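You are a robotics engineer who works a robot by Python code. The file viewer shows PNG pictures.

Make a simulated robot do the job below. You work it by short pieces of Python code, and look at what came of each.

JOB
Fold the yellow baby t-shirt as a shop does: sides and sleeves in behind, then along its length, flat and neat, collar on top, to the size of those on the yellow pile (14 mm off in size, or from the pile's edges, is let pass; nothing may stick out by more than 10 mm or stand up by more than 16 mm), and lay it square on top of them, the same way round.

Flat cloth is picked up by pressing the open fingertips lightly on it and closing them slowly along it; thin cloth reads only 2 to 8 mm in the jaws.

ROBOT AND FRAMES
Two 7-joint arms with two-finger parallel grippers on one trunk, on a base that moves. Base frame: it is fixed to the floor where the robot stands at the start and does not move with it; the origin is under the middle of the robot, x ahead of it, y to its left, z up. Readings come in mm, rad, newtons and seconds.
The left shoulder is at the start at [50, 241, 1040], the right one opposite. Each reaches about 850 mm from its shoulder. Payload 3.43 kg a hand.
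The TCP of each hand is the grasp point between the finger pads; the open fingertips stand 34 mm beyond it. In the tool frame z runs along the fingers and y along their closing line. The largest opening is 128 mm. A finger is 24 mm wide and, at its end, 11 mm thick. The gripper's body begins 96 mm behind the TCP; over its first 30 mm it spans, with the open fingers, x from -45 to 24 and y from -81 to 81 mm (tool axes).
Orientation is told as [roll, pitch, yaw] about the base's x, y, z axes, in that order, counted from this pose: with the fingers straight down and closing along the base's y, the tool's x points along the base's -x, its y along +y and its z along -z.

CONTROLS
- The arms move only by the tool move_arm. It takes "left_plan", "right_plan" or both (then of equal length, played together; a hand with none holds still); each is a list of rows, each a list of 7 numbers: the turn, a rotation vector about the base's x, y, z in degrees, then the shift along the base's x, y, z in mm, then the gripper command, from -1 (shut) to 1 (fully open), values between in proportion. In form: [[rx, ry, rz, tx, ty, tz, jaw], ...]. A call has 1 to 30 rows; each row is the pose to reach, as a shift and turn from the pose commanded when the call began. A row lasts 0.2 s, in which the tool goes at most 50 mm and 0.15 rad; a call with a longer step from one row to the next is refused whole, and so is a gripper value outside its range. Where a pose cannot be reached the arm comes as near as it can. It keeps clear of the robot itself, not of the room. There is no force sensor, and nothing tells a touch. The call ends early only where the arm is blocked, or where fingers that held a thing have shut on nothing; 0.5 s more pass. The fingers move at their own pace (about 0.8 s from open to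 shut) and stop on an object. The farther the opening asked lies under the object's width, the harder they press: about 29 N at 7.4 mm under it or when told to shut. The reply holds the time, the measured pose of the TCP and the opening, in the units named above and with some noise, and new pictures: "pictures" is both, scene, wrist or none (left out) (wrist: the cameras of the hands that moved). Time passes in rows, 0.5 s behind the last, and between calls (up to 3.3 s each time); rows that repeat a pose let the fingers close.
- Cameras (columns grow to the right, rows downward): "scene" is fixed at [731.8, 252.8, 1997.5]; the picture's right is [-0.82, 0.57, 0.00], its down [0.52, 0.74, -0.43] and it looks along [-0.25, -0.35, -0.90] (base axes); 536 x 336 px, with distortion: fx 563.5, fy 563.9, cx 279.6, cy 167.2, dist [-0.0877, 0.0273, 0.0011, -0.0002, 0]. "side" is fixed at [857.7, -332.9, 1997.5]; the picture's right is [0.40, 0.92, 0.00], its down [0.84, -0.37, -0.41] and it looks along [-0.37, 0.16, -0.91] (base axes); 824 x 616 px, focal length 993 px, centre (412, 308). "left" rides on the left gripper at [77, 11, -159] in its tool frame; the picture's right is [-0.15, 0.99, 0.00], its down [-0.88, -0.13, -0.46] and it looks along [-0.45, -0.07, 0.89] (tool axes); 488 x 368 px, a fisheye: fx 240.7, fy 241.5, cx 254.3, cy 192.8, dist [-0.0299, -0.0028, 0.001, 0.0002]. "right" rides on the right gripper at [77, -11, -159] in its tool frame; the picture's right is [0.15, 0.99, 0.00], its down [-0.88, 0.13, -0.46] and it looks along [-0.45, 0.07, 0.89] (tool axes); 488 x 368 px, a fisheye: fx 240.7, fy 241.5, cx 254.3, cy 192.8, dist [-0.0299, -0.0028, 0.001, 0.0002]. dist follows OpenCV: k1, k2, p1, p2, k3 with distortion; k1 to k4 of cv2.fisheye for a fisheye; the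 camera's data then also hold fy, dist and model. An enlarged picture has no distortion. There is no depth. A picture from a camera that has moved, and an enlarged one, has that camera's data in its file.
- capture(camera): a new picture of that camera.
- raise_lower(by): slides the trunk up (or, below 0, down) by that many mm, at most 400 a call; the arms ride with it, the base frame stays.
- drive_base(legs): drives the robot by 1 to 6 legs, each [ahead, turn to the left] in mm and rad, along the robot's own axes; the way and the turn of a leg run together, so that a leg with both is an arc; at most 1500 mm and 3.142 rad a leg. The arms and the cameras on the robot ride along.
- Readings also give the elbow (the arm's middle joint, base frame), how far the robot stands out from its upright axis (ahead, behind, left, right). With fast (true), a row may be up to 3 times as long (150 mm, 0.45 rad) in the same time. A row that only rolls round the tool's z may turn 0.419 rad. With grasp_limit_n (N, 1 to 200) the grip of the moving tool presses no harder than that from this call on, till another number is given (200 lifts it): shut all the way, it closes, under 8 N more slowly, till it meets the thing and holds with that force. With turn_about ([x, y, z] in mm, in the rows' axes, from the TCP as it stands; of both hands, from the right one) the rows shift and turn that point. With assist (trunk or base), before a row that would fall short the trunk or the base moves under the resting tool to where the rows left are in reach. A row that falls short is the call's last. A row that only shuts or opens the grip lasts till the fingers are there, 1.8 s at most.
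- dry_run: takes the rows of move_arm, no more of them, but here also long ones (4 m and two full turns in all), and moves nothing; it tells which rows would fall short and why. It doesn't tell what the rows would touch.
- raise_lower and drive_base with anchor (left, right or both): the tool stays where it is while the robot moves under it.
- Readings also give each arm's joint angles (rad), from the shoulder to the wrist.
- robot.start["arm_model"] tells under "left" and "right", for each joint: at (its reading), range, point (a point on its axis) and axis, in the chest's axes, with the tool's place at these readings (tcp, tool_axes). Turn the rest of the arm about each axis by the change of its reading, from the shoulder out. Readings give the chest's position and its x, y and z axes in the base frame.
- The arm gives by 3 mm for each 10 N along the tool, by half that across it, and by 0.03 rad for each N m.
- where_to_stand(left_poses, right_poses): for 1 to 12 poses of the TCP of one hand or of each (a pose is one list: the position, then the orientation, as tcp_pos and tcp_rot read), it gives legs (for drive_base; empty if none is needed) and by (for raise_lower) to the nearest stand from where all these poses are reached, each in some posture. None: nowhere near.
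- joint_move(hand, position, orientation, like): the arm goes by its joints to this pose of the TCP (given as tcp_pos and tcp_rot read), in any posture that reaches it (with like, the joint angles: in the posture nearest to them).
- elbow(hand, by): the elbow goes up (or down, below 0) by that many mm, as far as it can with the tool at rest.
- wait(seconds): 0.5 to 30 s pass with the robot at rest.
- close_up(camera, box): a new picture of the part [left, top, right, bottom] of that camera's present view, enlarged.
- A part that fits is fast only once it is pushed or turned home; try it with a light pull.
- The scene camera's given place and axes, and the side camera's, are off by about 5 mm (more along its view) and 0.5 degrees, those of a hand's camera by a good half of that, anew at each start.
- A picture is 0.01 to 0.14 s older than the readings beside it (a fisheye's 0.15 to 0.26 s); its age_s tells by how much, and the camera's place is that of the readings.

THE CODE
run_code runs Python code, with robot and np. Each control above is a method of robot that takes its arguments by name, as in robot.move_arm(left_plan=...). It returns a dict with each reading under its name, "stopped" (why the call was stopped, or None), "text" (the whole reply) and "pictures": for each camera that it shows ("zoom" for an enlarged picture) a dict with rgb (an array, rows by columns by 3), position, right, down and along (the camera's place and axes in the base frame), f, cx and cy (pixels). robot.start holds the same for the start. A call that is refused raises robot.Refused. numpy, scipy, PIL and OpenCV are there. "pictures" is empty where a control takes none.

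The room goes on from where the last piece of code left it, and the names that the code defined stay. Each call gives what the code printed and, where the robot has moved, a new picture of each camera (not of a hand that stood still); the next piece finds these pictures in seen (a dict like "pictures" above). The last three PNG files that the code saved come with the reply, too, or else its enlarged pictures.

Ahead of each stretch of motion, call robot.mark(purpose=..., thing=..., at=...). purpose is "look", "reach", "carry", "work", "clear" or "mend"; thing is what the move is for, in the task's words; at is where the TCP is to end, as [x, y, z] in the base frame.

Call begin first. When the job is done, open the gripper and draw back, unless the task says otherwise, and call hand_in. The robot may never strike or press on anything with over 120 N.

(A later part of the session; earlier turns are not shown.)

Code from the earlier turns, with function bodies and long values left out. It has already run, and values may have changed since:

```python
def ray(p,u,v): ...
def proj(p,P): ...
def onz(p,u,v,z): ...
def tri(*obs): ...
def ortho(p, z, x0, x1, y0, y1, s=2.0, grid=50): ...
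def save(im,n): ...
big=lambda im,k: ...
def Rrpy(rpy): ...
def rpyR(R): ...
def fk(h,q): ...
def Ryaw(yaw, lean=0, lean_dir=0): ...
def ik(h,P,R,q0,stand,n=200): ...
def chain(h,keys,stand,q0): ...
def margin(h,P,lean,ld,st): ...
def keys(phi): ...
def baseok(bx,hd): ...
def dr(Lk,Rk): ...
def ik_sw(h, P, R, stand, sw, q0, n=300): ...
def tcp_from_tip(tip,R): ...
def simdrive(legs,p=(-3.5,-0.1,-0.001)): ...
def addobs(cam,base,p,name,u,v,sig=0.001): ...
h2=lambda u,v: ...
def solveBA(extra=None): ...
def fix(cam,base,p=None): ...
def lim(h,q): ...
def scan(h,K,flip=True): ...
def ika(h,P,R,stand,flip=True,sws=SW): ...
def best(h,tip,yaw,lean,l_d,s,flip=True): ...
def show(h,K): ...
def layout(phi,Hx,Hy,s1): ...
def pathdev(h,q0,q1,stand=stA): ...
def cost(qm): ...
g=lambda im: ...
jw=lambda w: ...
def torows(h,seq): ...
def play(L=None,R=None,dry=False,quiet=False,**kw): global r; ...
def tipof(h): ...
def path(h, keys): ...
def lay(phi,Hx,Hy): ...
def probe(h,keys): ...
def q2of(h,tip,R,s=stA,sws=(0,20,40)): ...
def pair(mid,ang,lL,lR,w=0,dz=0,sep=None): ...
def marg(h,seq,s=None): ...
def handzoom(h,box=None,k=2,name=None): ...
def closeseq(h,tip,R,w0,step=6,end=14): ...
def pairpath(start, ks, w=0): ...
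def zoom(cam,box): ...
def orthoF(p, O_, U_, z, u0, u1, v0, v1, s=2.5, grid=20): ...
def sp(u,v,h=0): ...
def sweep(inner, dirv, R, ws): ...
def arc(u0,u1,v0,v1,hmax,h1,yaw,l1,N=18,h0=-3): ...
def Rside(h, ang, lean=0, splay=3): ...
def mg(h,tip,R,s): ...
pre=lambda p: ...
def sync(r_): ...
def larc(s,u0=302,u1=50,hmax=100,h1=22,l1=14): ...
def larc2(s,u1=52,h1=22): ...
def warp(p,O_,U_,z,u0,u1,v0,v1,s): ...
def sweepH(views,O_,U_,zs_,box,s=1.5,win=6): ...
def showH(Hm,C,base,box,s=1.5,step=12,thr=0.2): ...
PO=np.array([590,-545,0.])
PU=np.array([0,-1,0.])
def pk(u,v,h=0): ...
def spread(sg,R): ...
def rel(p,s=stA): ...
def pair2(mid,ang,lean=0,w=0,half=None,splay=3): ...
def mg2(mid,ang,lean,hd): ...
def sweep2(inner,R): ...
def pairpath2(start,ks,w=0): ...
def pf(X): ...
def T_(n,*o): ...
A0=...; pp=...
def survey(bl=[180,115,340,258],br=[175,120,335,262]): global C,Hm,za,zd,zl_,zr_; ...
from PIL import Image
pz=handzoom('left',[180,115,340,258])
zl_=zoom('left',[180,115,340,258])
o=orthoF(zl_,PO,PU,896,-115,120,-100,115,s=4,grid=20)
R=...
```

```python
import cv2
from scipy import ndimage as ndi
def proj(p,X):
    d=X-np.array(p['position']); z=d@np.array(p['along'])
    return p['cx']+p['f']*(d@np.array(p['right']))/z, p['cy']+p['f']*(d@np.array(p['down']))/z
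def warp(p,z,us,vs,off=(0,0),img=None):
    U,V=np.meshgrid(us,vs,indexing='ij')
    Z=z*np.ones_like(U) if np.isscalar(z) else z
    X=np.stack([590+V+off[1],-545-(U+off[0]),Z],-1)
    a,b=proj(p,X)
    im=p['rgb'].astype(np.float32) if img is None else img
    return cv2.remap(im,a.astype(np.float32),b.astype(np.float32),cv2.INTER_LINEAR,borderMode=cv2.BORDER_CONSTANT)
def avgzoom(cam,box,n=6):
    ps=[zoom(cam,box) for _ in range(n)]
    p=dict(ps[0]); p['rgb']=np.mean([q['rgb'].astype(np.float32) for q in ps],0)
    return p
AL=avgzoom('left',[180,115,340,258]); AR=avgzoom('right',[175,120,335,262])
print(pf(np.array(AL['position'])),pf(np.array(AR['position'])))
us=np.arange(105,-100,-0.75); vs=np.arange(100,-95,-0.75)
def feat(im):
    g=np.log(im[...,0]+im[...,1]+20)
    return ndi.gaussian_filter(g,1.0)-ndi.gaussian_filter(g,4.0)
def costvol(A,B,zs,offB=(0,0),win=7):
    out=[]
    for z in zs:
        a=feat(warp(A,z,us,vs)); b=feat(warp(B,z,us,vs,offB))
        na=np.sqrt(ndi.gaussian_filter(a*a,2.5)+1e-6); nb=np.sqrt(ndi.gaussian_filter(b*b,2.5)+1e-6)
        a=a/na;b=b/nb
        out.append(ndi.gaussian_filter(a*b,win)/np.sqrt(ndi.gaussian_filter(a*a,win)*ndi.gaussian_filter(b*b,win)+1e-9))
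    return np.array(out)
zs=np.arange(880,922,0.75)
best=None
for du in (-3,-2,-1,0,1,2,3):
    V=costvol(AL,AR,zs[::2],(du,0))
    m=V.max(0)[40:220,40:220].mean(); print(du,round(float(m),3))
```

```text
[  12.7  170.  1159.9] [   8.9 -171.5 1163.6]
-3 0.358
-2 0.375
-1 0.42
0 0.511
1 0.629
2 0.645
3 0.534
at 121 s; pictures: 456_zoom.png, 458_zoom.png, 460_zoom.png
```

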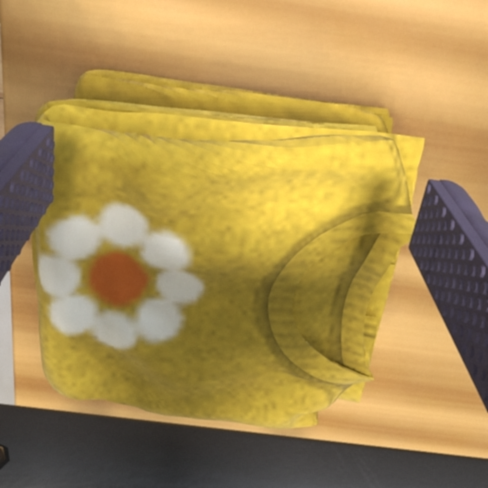

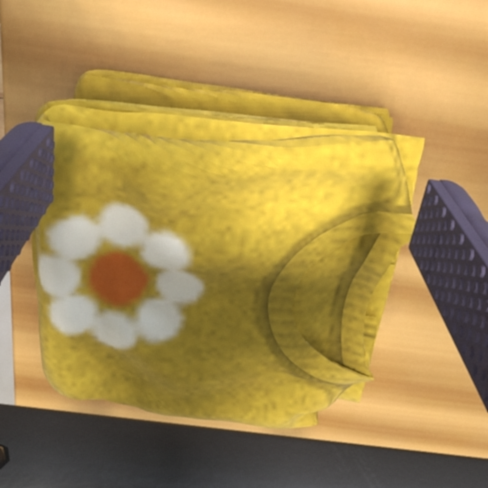

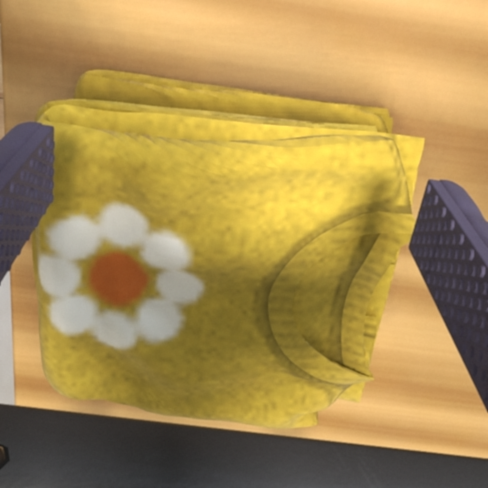

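```python
def dense(A,B,off=(1.5,0),zs=np.arange(876,925,0.75),name='a.png'):
    V=costvol(A,B,zs,off,win=5)
    # semi-global smoothing
    C=(1-V).astype(np.float32)
    def agg(C,axis,rev):
        C=np.moveaxis(C,axis,1)
        if rev: C=C[:,::-1]
        Lr=np.zeros_like(C); Lr[:,0]=C[:,0]
        for i in range(1,C.shape[1]):
            p=Lr[:,i-1]; m=p.min(0)
            up=np.vstack([p[1:],p[-1:]+9]); dn=np.vstack([p[:1]+9,p[:-1]])
            Lr[:,i]=C[:,i]+np.minimum(np.minimum(p,m+4.0),np.minimum(up,dn)+0.25)-m
        if rev: Lr=Lr[:,::-1]
        return np.moveaxis(Lr,1,axis)
    S=sum(agg(C,ax,rv) for ax in (1,2) for rv in (False,True))
    k=S.argmin(0); H=zs[k]; Q=np.take_along_axis(V,k[None],0)[0]
    print('u\\v  '+' '.join('%4d'%v for v in range(88,-81,-8)))
    for u in range(88,-92,-8):
        i=np.argmin(abs(us-u)); row=[]
        for v in range(88,-81,-8):
            j=np.argmin(abs(vs-v)); row.append('%4d'%round(H[i,j]-881.5) if Q[i,j]>0.4 else '   .')
        print('%4d '%u+' '.join(row))
    col=cv2.applyColorMap(np.clip((H-881.5)/36*255,0,255).astype(np.uint8),cv2.COLORMAP_TURBO)[...,::-1].copy()
    col[Q<0.35]=0
    a=warp(A,H,us,vs); b=warp(B,H,us,vs,off)
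    im=np.hstack([a,col,b]).clip(0,255).astype(np.uint8)
    Image.fromarray(im).resize((im.shape[1]*2,im.shape[0]*2),Image.LANCZOS).save(name)
    return H,Q
H,Q=dense(AL,AR)
m=(Q>0.4)&(abs(us[:,None])<82)&(vs[None,:]<82)&(vs[None,:]>-72)
print(np.percentile(H[m]-881.5,[5,25,50,75,95,99,100]))
```

```text
u\v    88   80   72   64   56   48   40   32   24   16    8    0   -8  -16  -24  -32  -40  -48  -56  -64  -72  -80
  88   23   23   27   28   43   43   43    .    .   17   16    .   -5    .    5    .    .    .    .    .    5   16
  80    .    .   26   25    .    .    .   23   24   16   18   20   23    .    .   13    .   14   18    .    .    .
  72   24   24    .    .    .    .   22   23   23   23   22   22   23   23   23    .    .    .    .    .   20   18
  64   21   25   25   24    .   21   22   22   22   22   21   21   21   21   21   22   21   22   22   21   20   17
  56   21   28    .   24   21   20   21   22   22   21   20   19   19   18   19   19   20   22   23   26   27   16
  48   22   28   23   21   19   19   21   22   22   21   19   19   18   18   18   18   19   22   24   27   27   16
  40   22    .   22   20   19   21   24   24   23   21   18   18   18   18   18   18   20   24   25   27   27   16
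  32   22   22   22   22   22   24   25   24   23   16   16   17   18   19   19   20   23   25   26   27   27   16
  24   22    .   24   24   26   27   26   23   20   16   16   17   18   20   20   20   23   25   26   26   27   16
  16   21   26   26   26   27   28    .   22   17   16   16   18   19   22   20   20   22   22   25    .   26   16
   8    .    .   26   26   27   27   22   21   18   16   16   18   20   22   20   18   19    .   24   24   25   16
   0   23   23   26   25   25   24   22   21   18   16   16   16   20   22   20   18   18   19   24   24   24   15
  -8   23    .   25   23   23   23   22   21   18   16   16   16   19   21   20   18   18   18   22   23   23   15
 -16   23   24   24   22   22   22   22   21   18   16   16   17   18   20   20   18   17   17   22   22   23   15
 -24   23   26   24   22   21   21   21   20   18   16   16   16   17   18   18   17   16   16   19   22   22   13
 -32   22   24   24   22   20   20   20   18   17   16   16   16   16   16   16   16   15   16   17   20   20   12
 -40   22   24   24   23   20   19   18   17   16   11   11   11   15   16   16   15   15   15   16   18   18   12
 -48   22   22    .   24   19   18   16    .   11   10   10   10   11   16   16   14   14   14   16   18   18   12
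 -56   23   16    .   20   18   18   16    .    9    8    9    9   10   11   12   13   13   14   16   19   16    .
 -64   16    .    .    .   17   17   18   10    8    7    6    7   10   11   12   13   13   14   16   19   20   12
 -72   18   28   12   12    .   17   18   10    8    7    6    7   10   12   12   14   14   15   16    .    .   12
 -80   -3    2    3    3    .    4   18    9    8    .    7    7   10   10   12   25   15   14   14   12    7   12
 -88   -5    2    .    .   -5   -5    2   -3    3    2   42   39   36   13   26   26    .    .    .   16   16   16
[ 8.8 16.2 19.2 22.2 26.  26.8 40.2]
at 121 s; pictures: a.png
```

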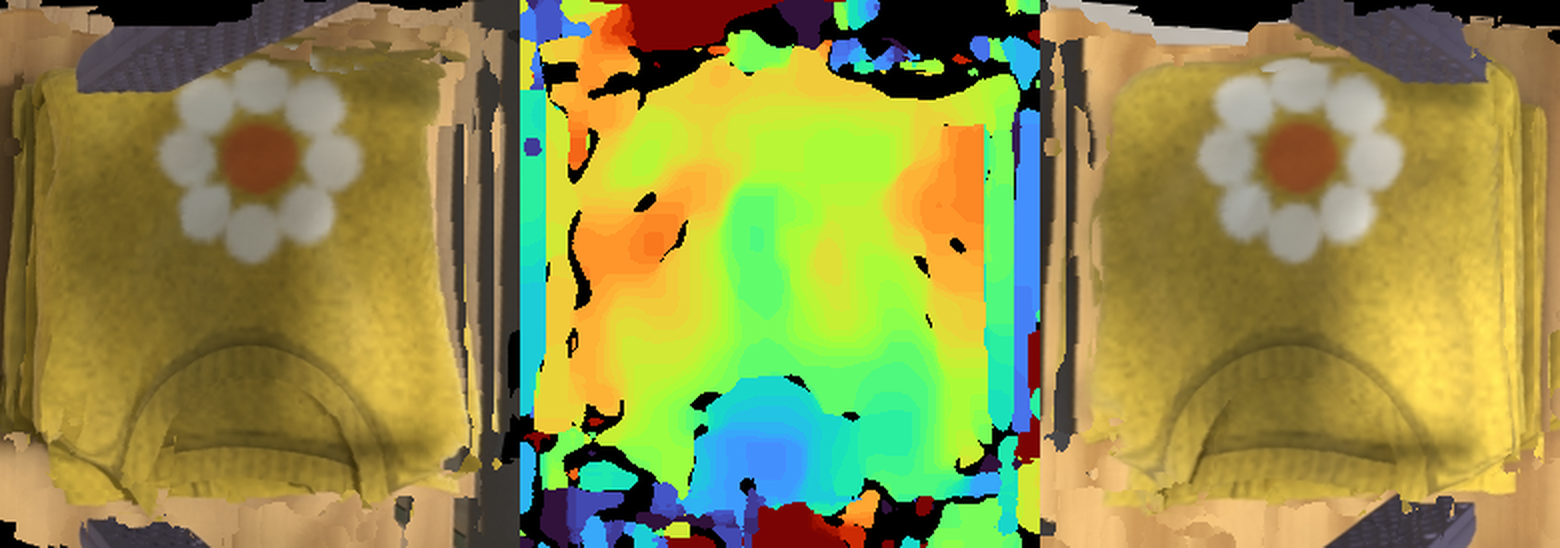

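```python
def clearpaths(lt,rt,al,ar,n=7):
    L=path('left',[(n,lt,Rside('left',al,0,3),128)])
    R=path('right',[(n,rt,Rside('right',ar,0,3),128)])
    return L,R
for lt,rt,al,ar in [(np.array([780,-400,1040.]),np.array([410,-570,1040.]),-70,-91.5),(np.array([760,-340,1040.]),np.array([400,-600,1040.]),-65,-91.5)]:
    L,R=clearpaths(lt,rt,al,ar,8)
    try:
        r=play(L,R,dry=True)
        print(r['text'][:600] if isinstance(r,dict) else r)
    except Exception as e: print('ERR',e)
    try:
        print(marg('left',L),marg('right',R))
    except Exception as e: print('ERR',e)
```

```text
DRY: every row is in reach
every row is in reach
0.51/6 0.50/6 0.49/6 0.48/6 0.45/3 0.41/3 0.39/6 0.38/6 0.58/2 0.60/6 0.64/2 0.64/6 0.63/6 0.62/4 0.59/4 0.57/1
DRY: every row is in reach
every row is in reach
0.52/6 0.52/6 0.49/3 0.46/6 0.45/6 0.42/3 0.37/6 0.36/6 0.59/2 0.62/2 0.65/6 0.64/6 0.63/6 0.61/1 0.57/1 0.53/6
at 121 s; pictures: scene, side
```

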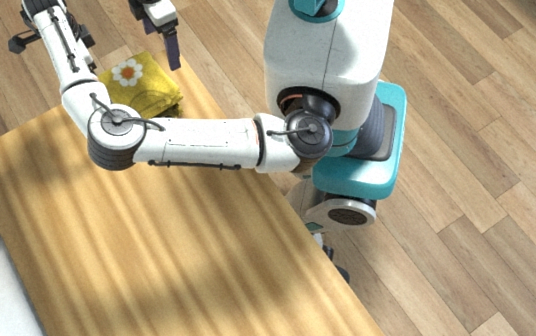

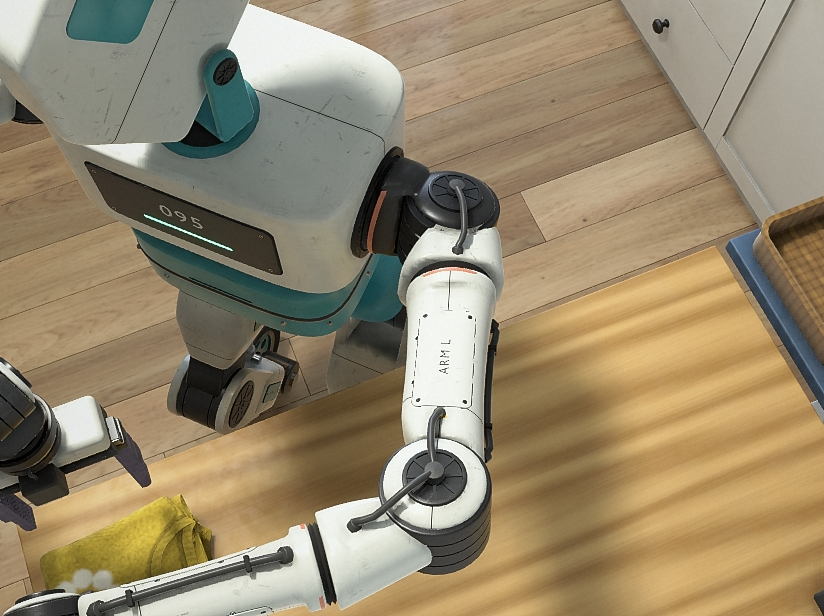

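```python
lt,rt=np.array([790,-410,1040.]),np.array([410,-570,1040.])
L,R=clearpaths(lt,rt,-70,-91.5,7)
play(L,R,dry=True)
robot.mark(purpose='clear',thing='yellow baby t-shirt',at=[790.,-410.,1074.])
r=play(L,R)
za=zoom('scene',[88,40,198,145]); zd=zoom('side',[30,485,235,616])
save(za['rgb'],'a.png'); save(zd['rgb'],'b.png')
oa=orthoF(za,PO,PU,896,-115,120,-100,105,s=3.5,grid=20); od=orthoF(zd,PO,PU,896,-115,120,-100,105,s=3.5,grid=20)
save(np.hstack([np.array(oa),np.array(od)]),'c.png')
```

```text
DRY: every row is in reach
left cmd [ 791.7 -409.4 1074. ] meas-cmd [ 0.6 -0.4  0.2] ang 0.2 width 125.8 [2.07, 0.79, -1.77, 1.36, 1.93, -1.78, -1.39]
right cmd [ 408.2 -570.  1074. ] meas-cmd [-0.5  0.3 -0.1] ang 0.3 width 125.8 [2.37, 0.55, -1.87, 1.95, 2.22, -1.44, 0.48]
t 122.5 stopped None chest [230.6, -240.7, 1130.0]
Traceback (most recent call last):
  File "code97", line 8, in <module>
    oa=orthoF(za,PO,PU,896,-115,120,-100,105,s=3.5,grid=20); od=orthoF(zd,PO,PU,896,-115,120,-100,105,s=3.5,grid=20)
  File "code49", line 6, in orthoF
    uv=proj(p,P).astype(np.float32)
       ^^^^^^^^^^^^^^^^
AttributeError: 'tuple' object has no attribute 'astype'
at 122 s; pictures: scene, right, left, side, a.png, b.png
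```

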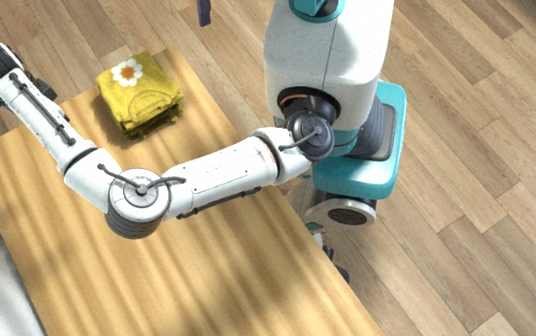

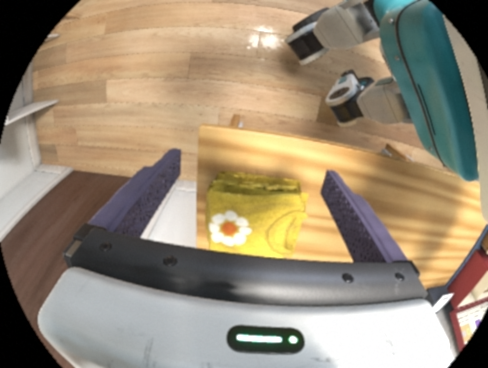

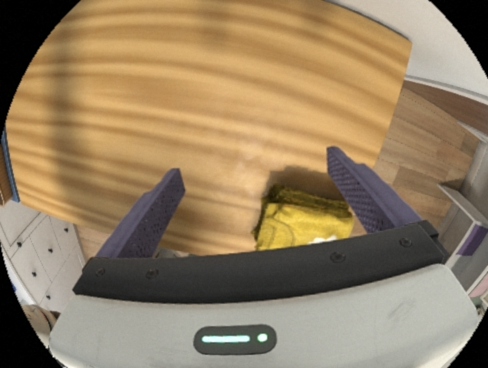

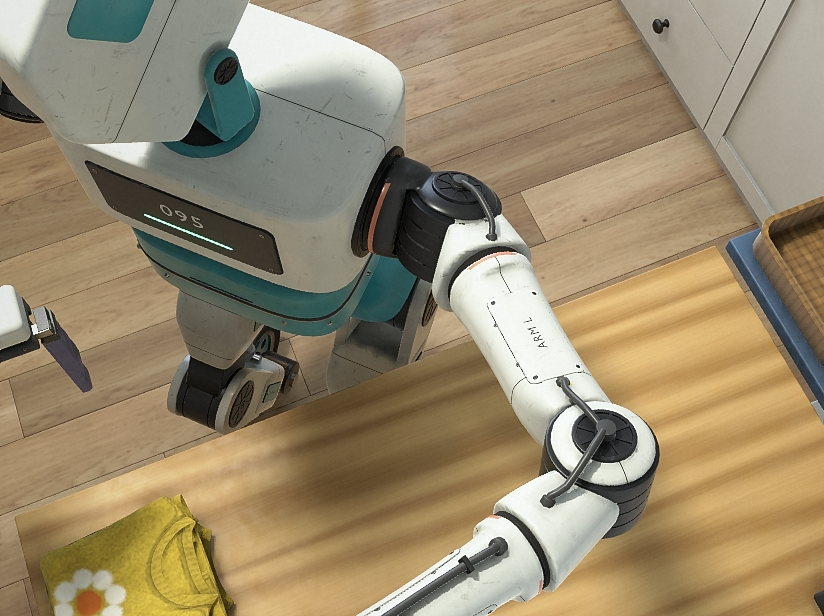

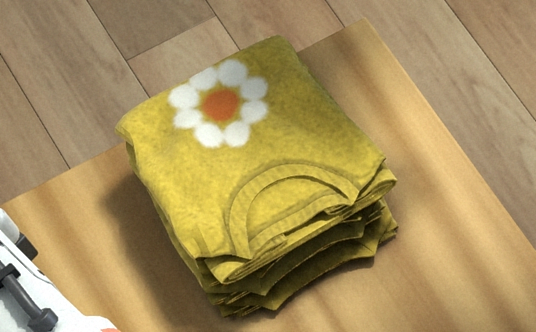

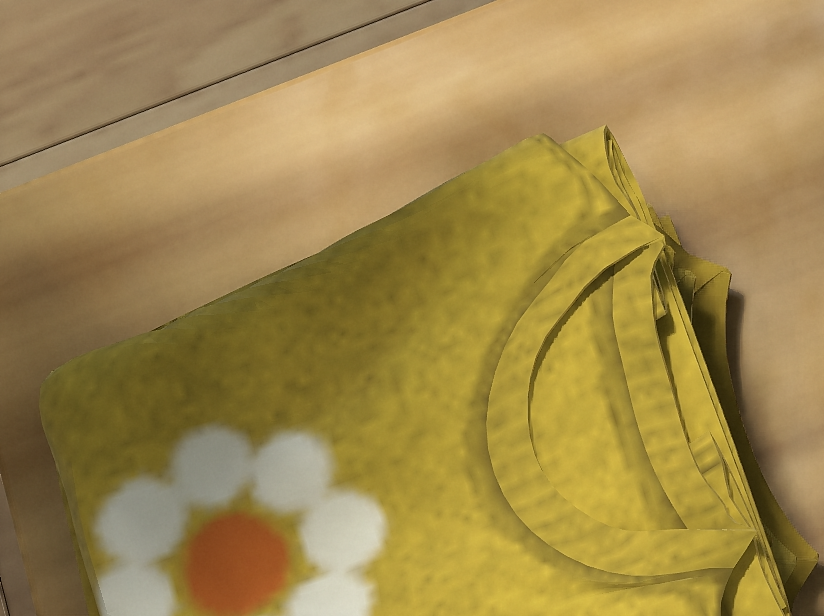

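```python
proj2=proj
def proj(p,P):
    a,b=proj2(p,np.asarray(P,float)); return np.stack([a,b],-1)
za=zoom('scene',[88,40,198,145])
oa=np.array(orthoF(za,PO,PU,897,-115,120,-100,105,s=4,grid=20)).copy()
def px(u,v): return (int((105-v)*4),int((120-u)*4))
cv2.rectangle(oa,px(91,79),px(-85,-73),(255,0,0),1)
save(oa,'a.png')
zl=robot.close_up(camera='left',box=[245,170,370,262])['pictures']['zoom']
zr=robot.close_up(camera='right',box=[195,160,320,265])['pictures']['zoom']
Image.fromarray(zl['rgb']).resize((900,900),Image.LANCZOS).save('b.png')
Image.fromarray(zr['rgb']).resize((900,900),Image.LANCZOS).save('c.png')
```

```text
at 122 s; pictures: a.png, b.png, c.png
```

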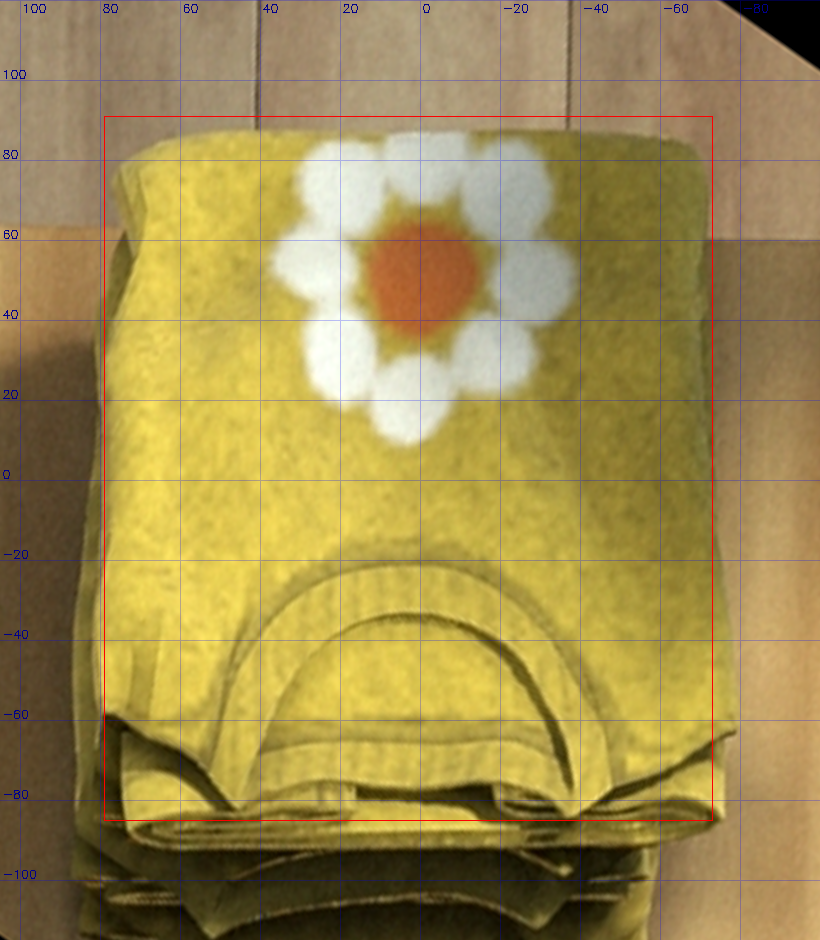

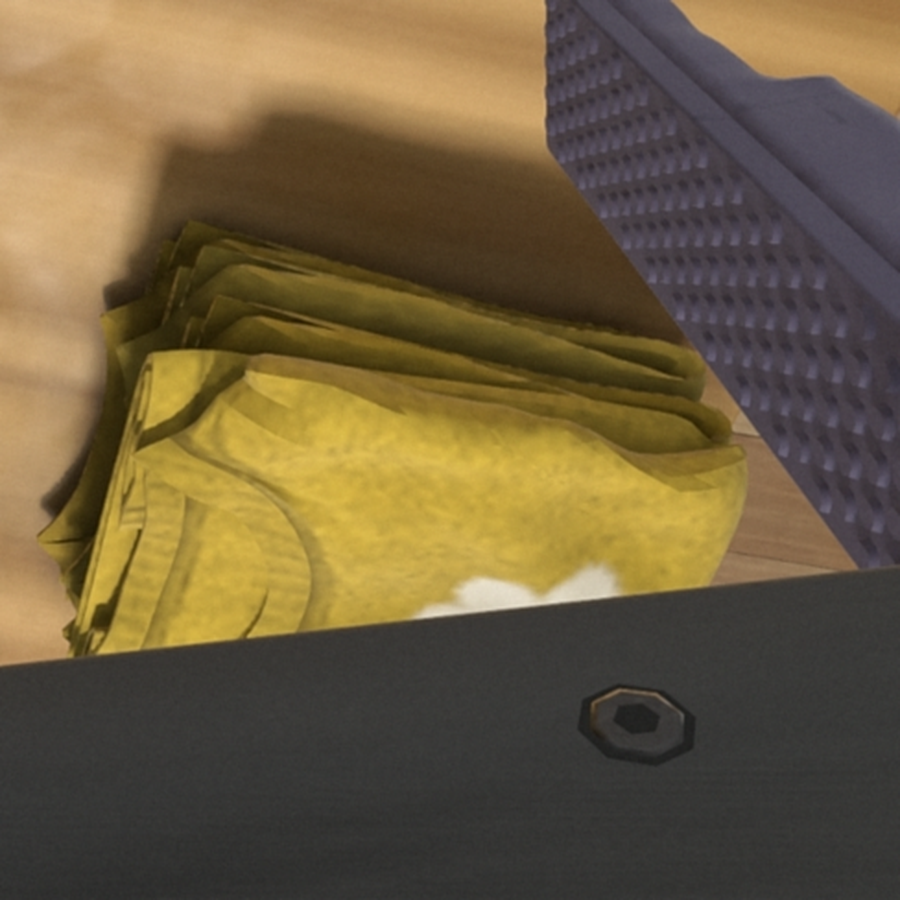

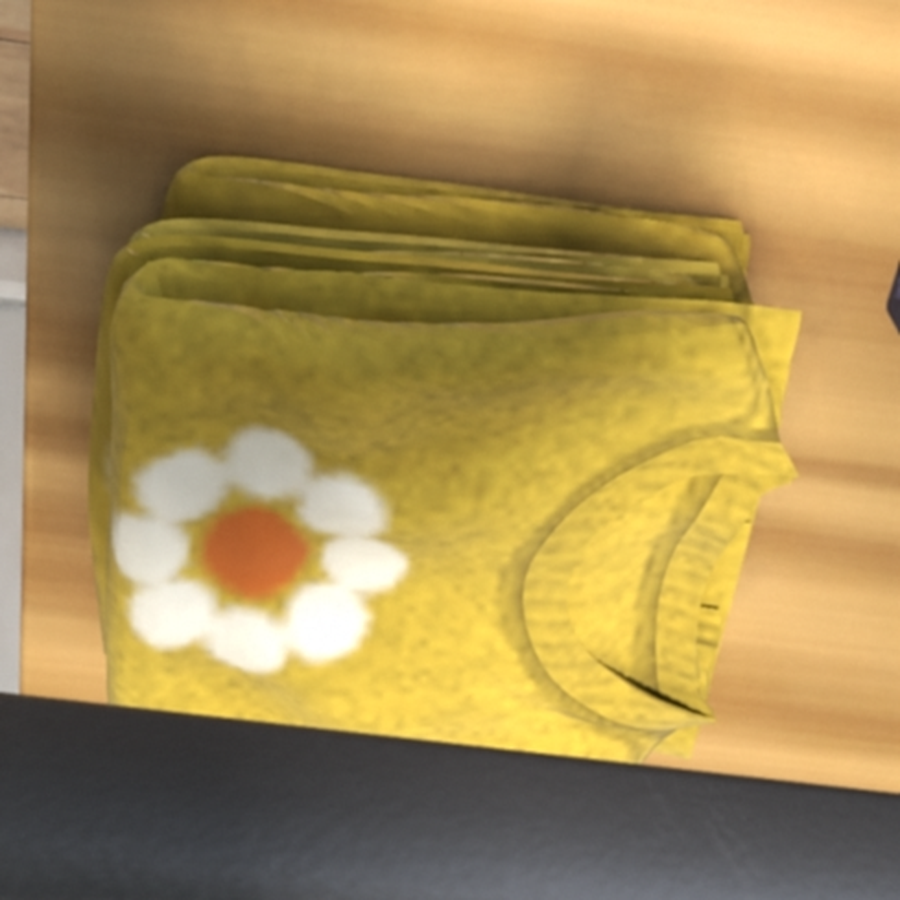

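Request:
hand_in()

```text
Handed in.
```

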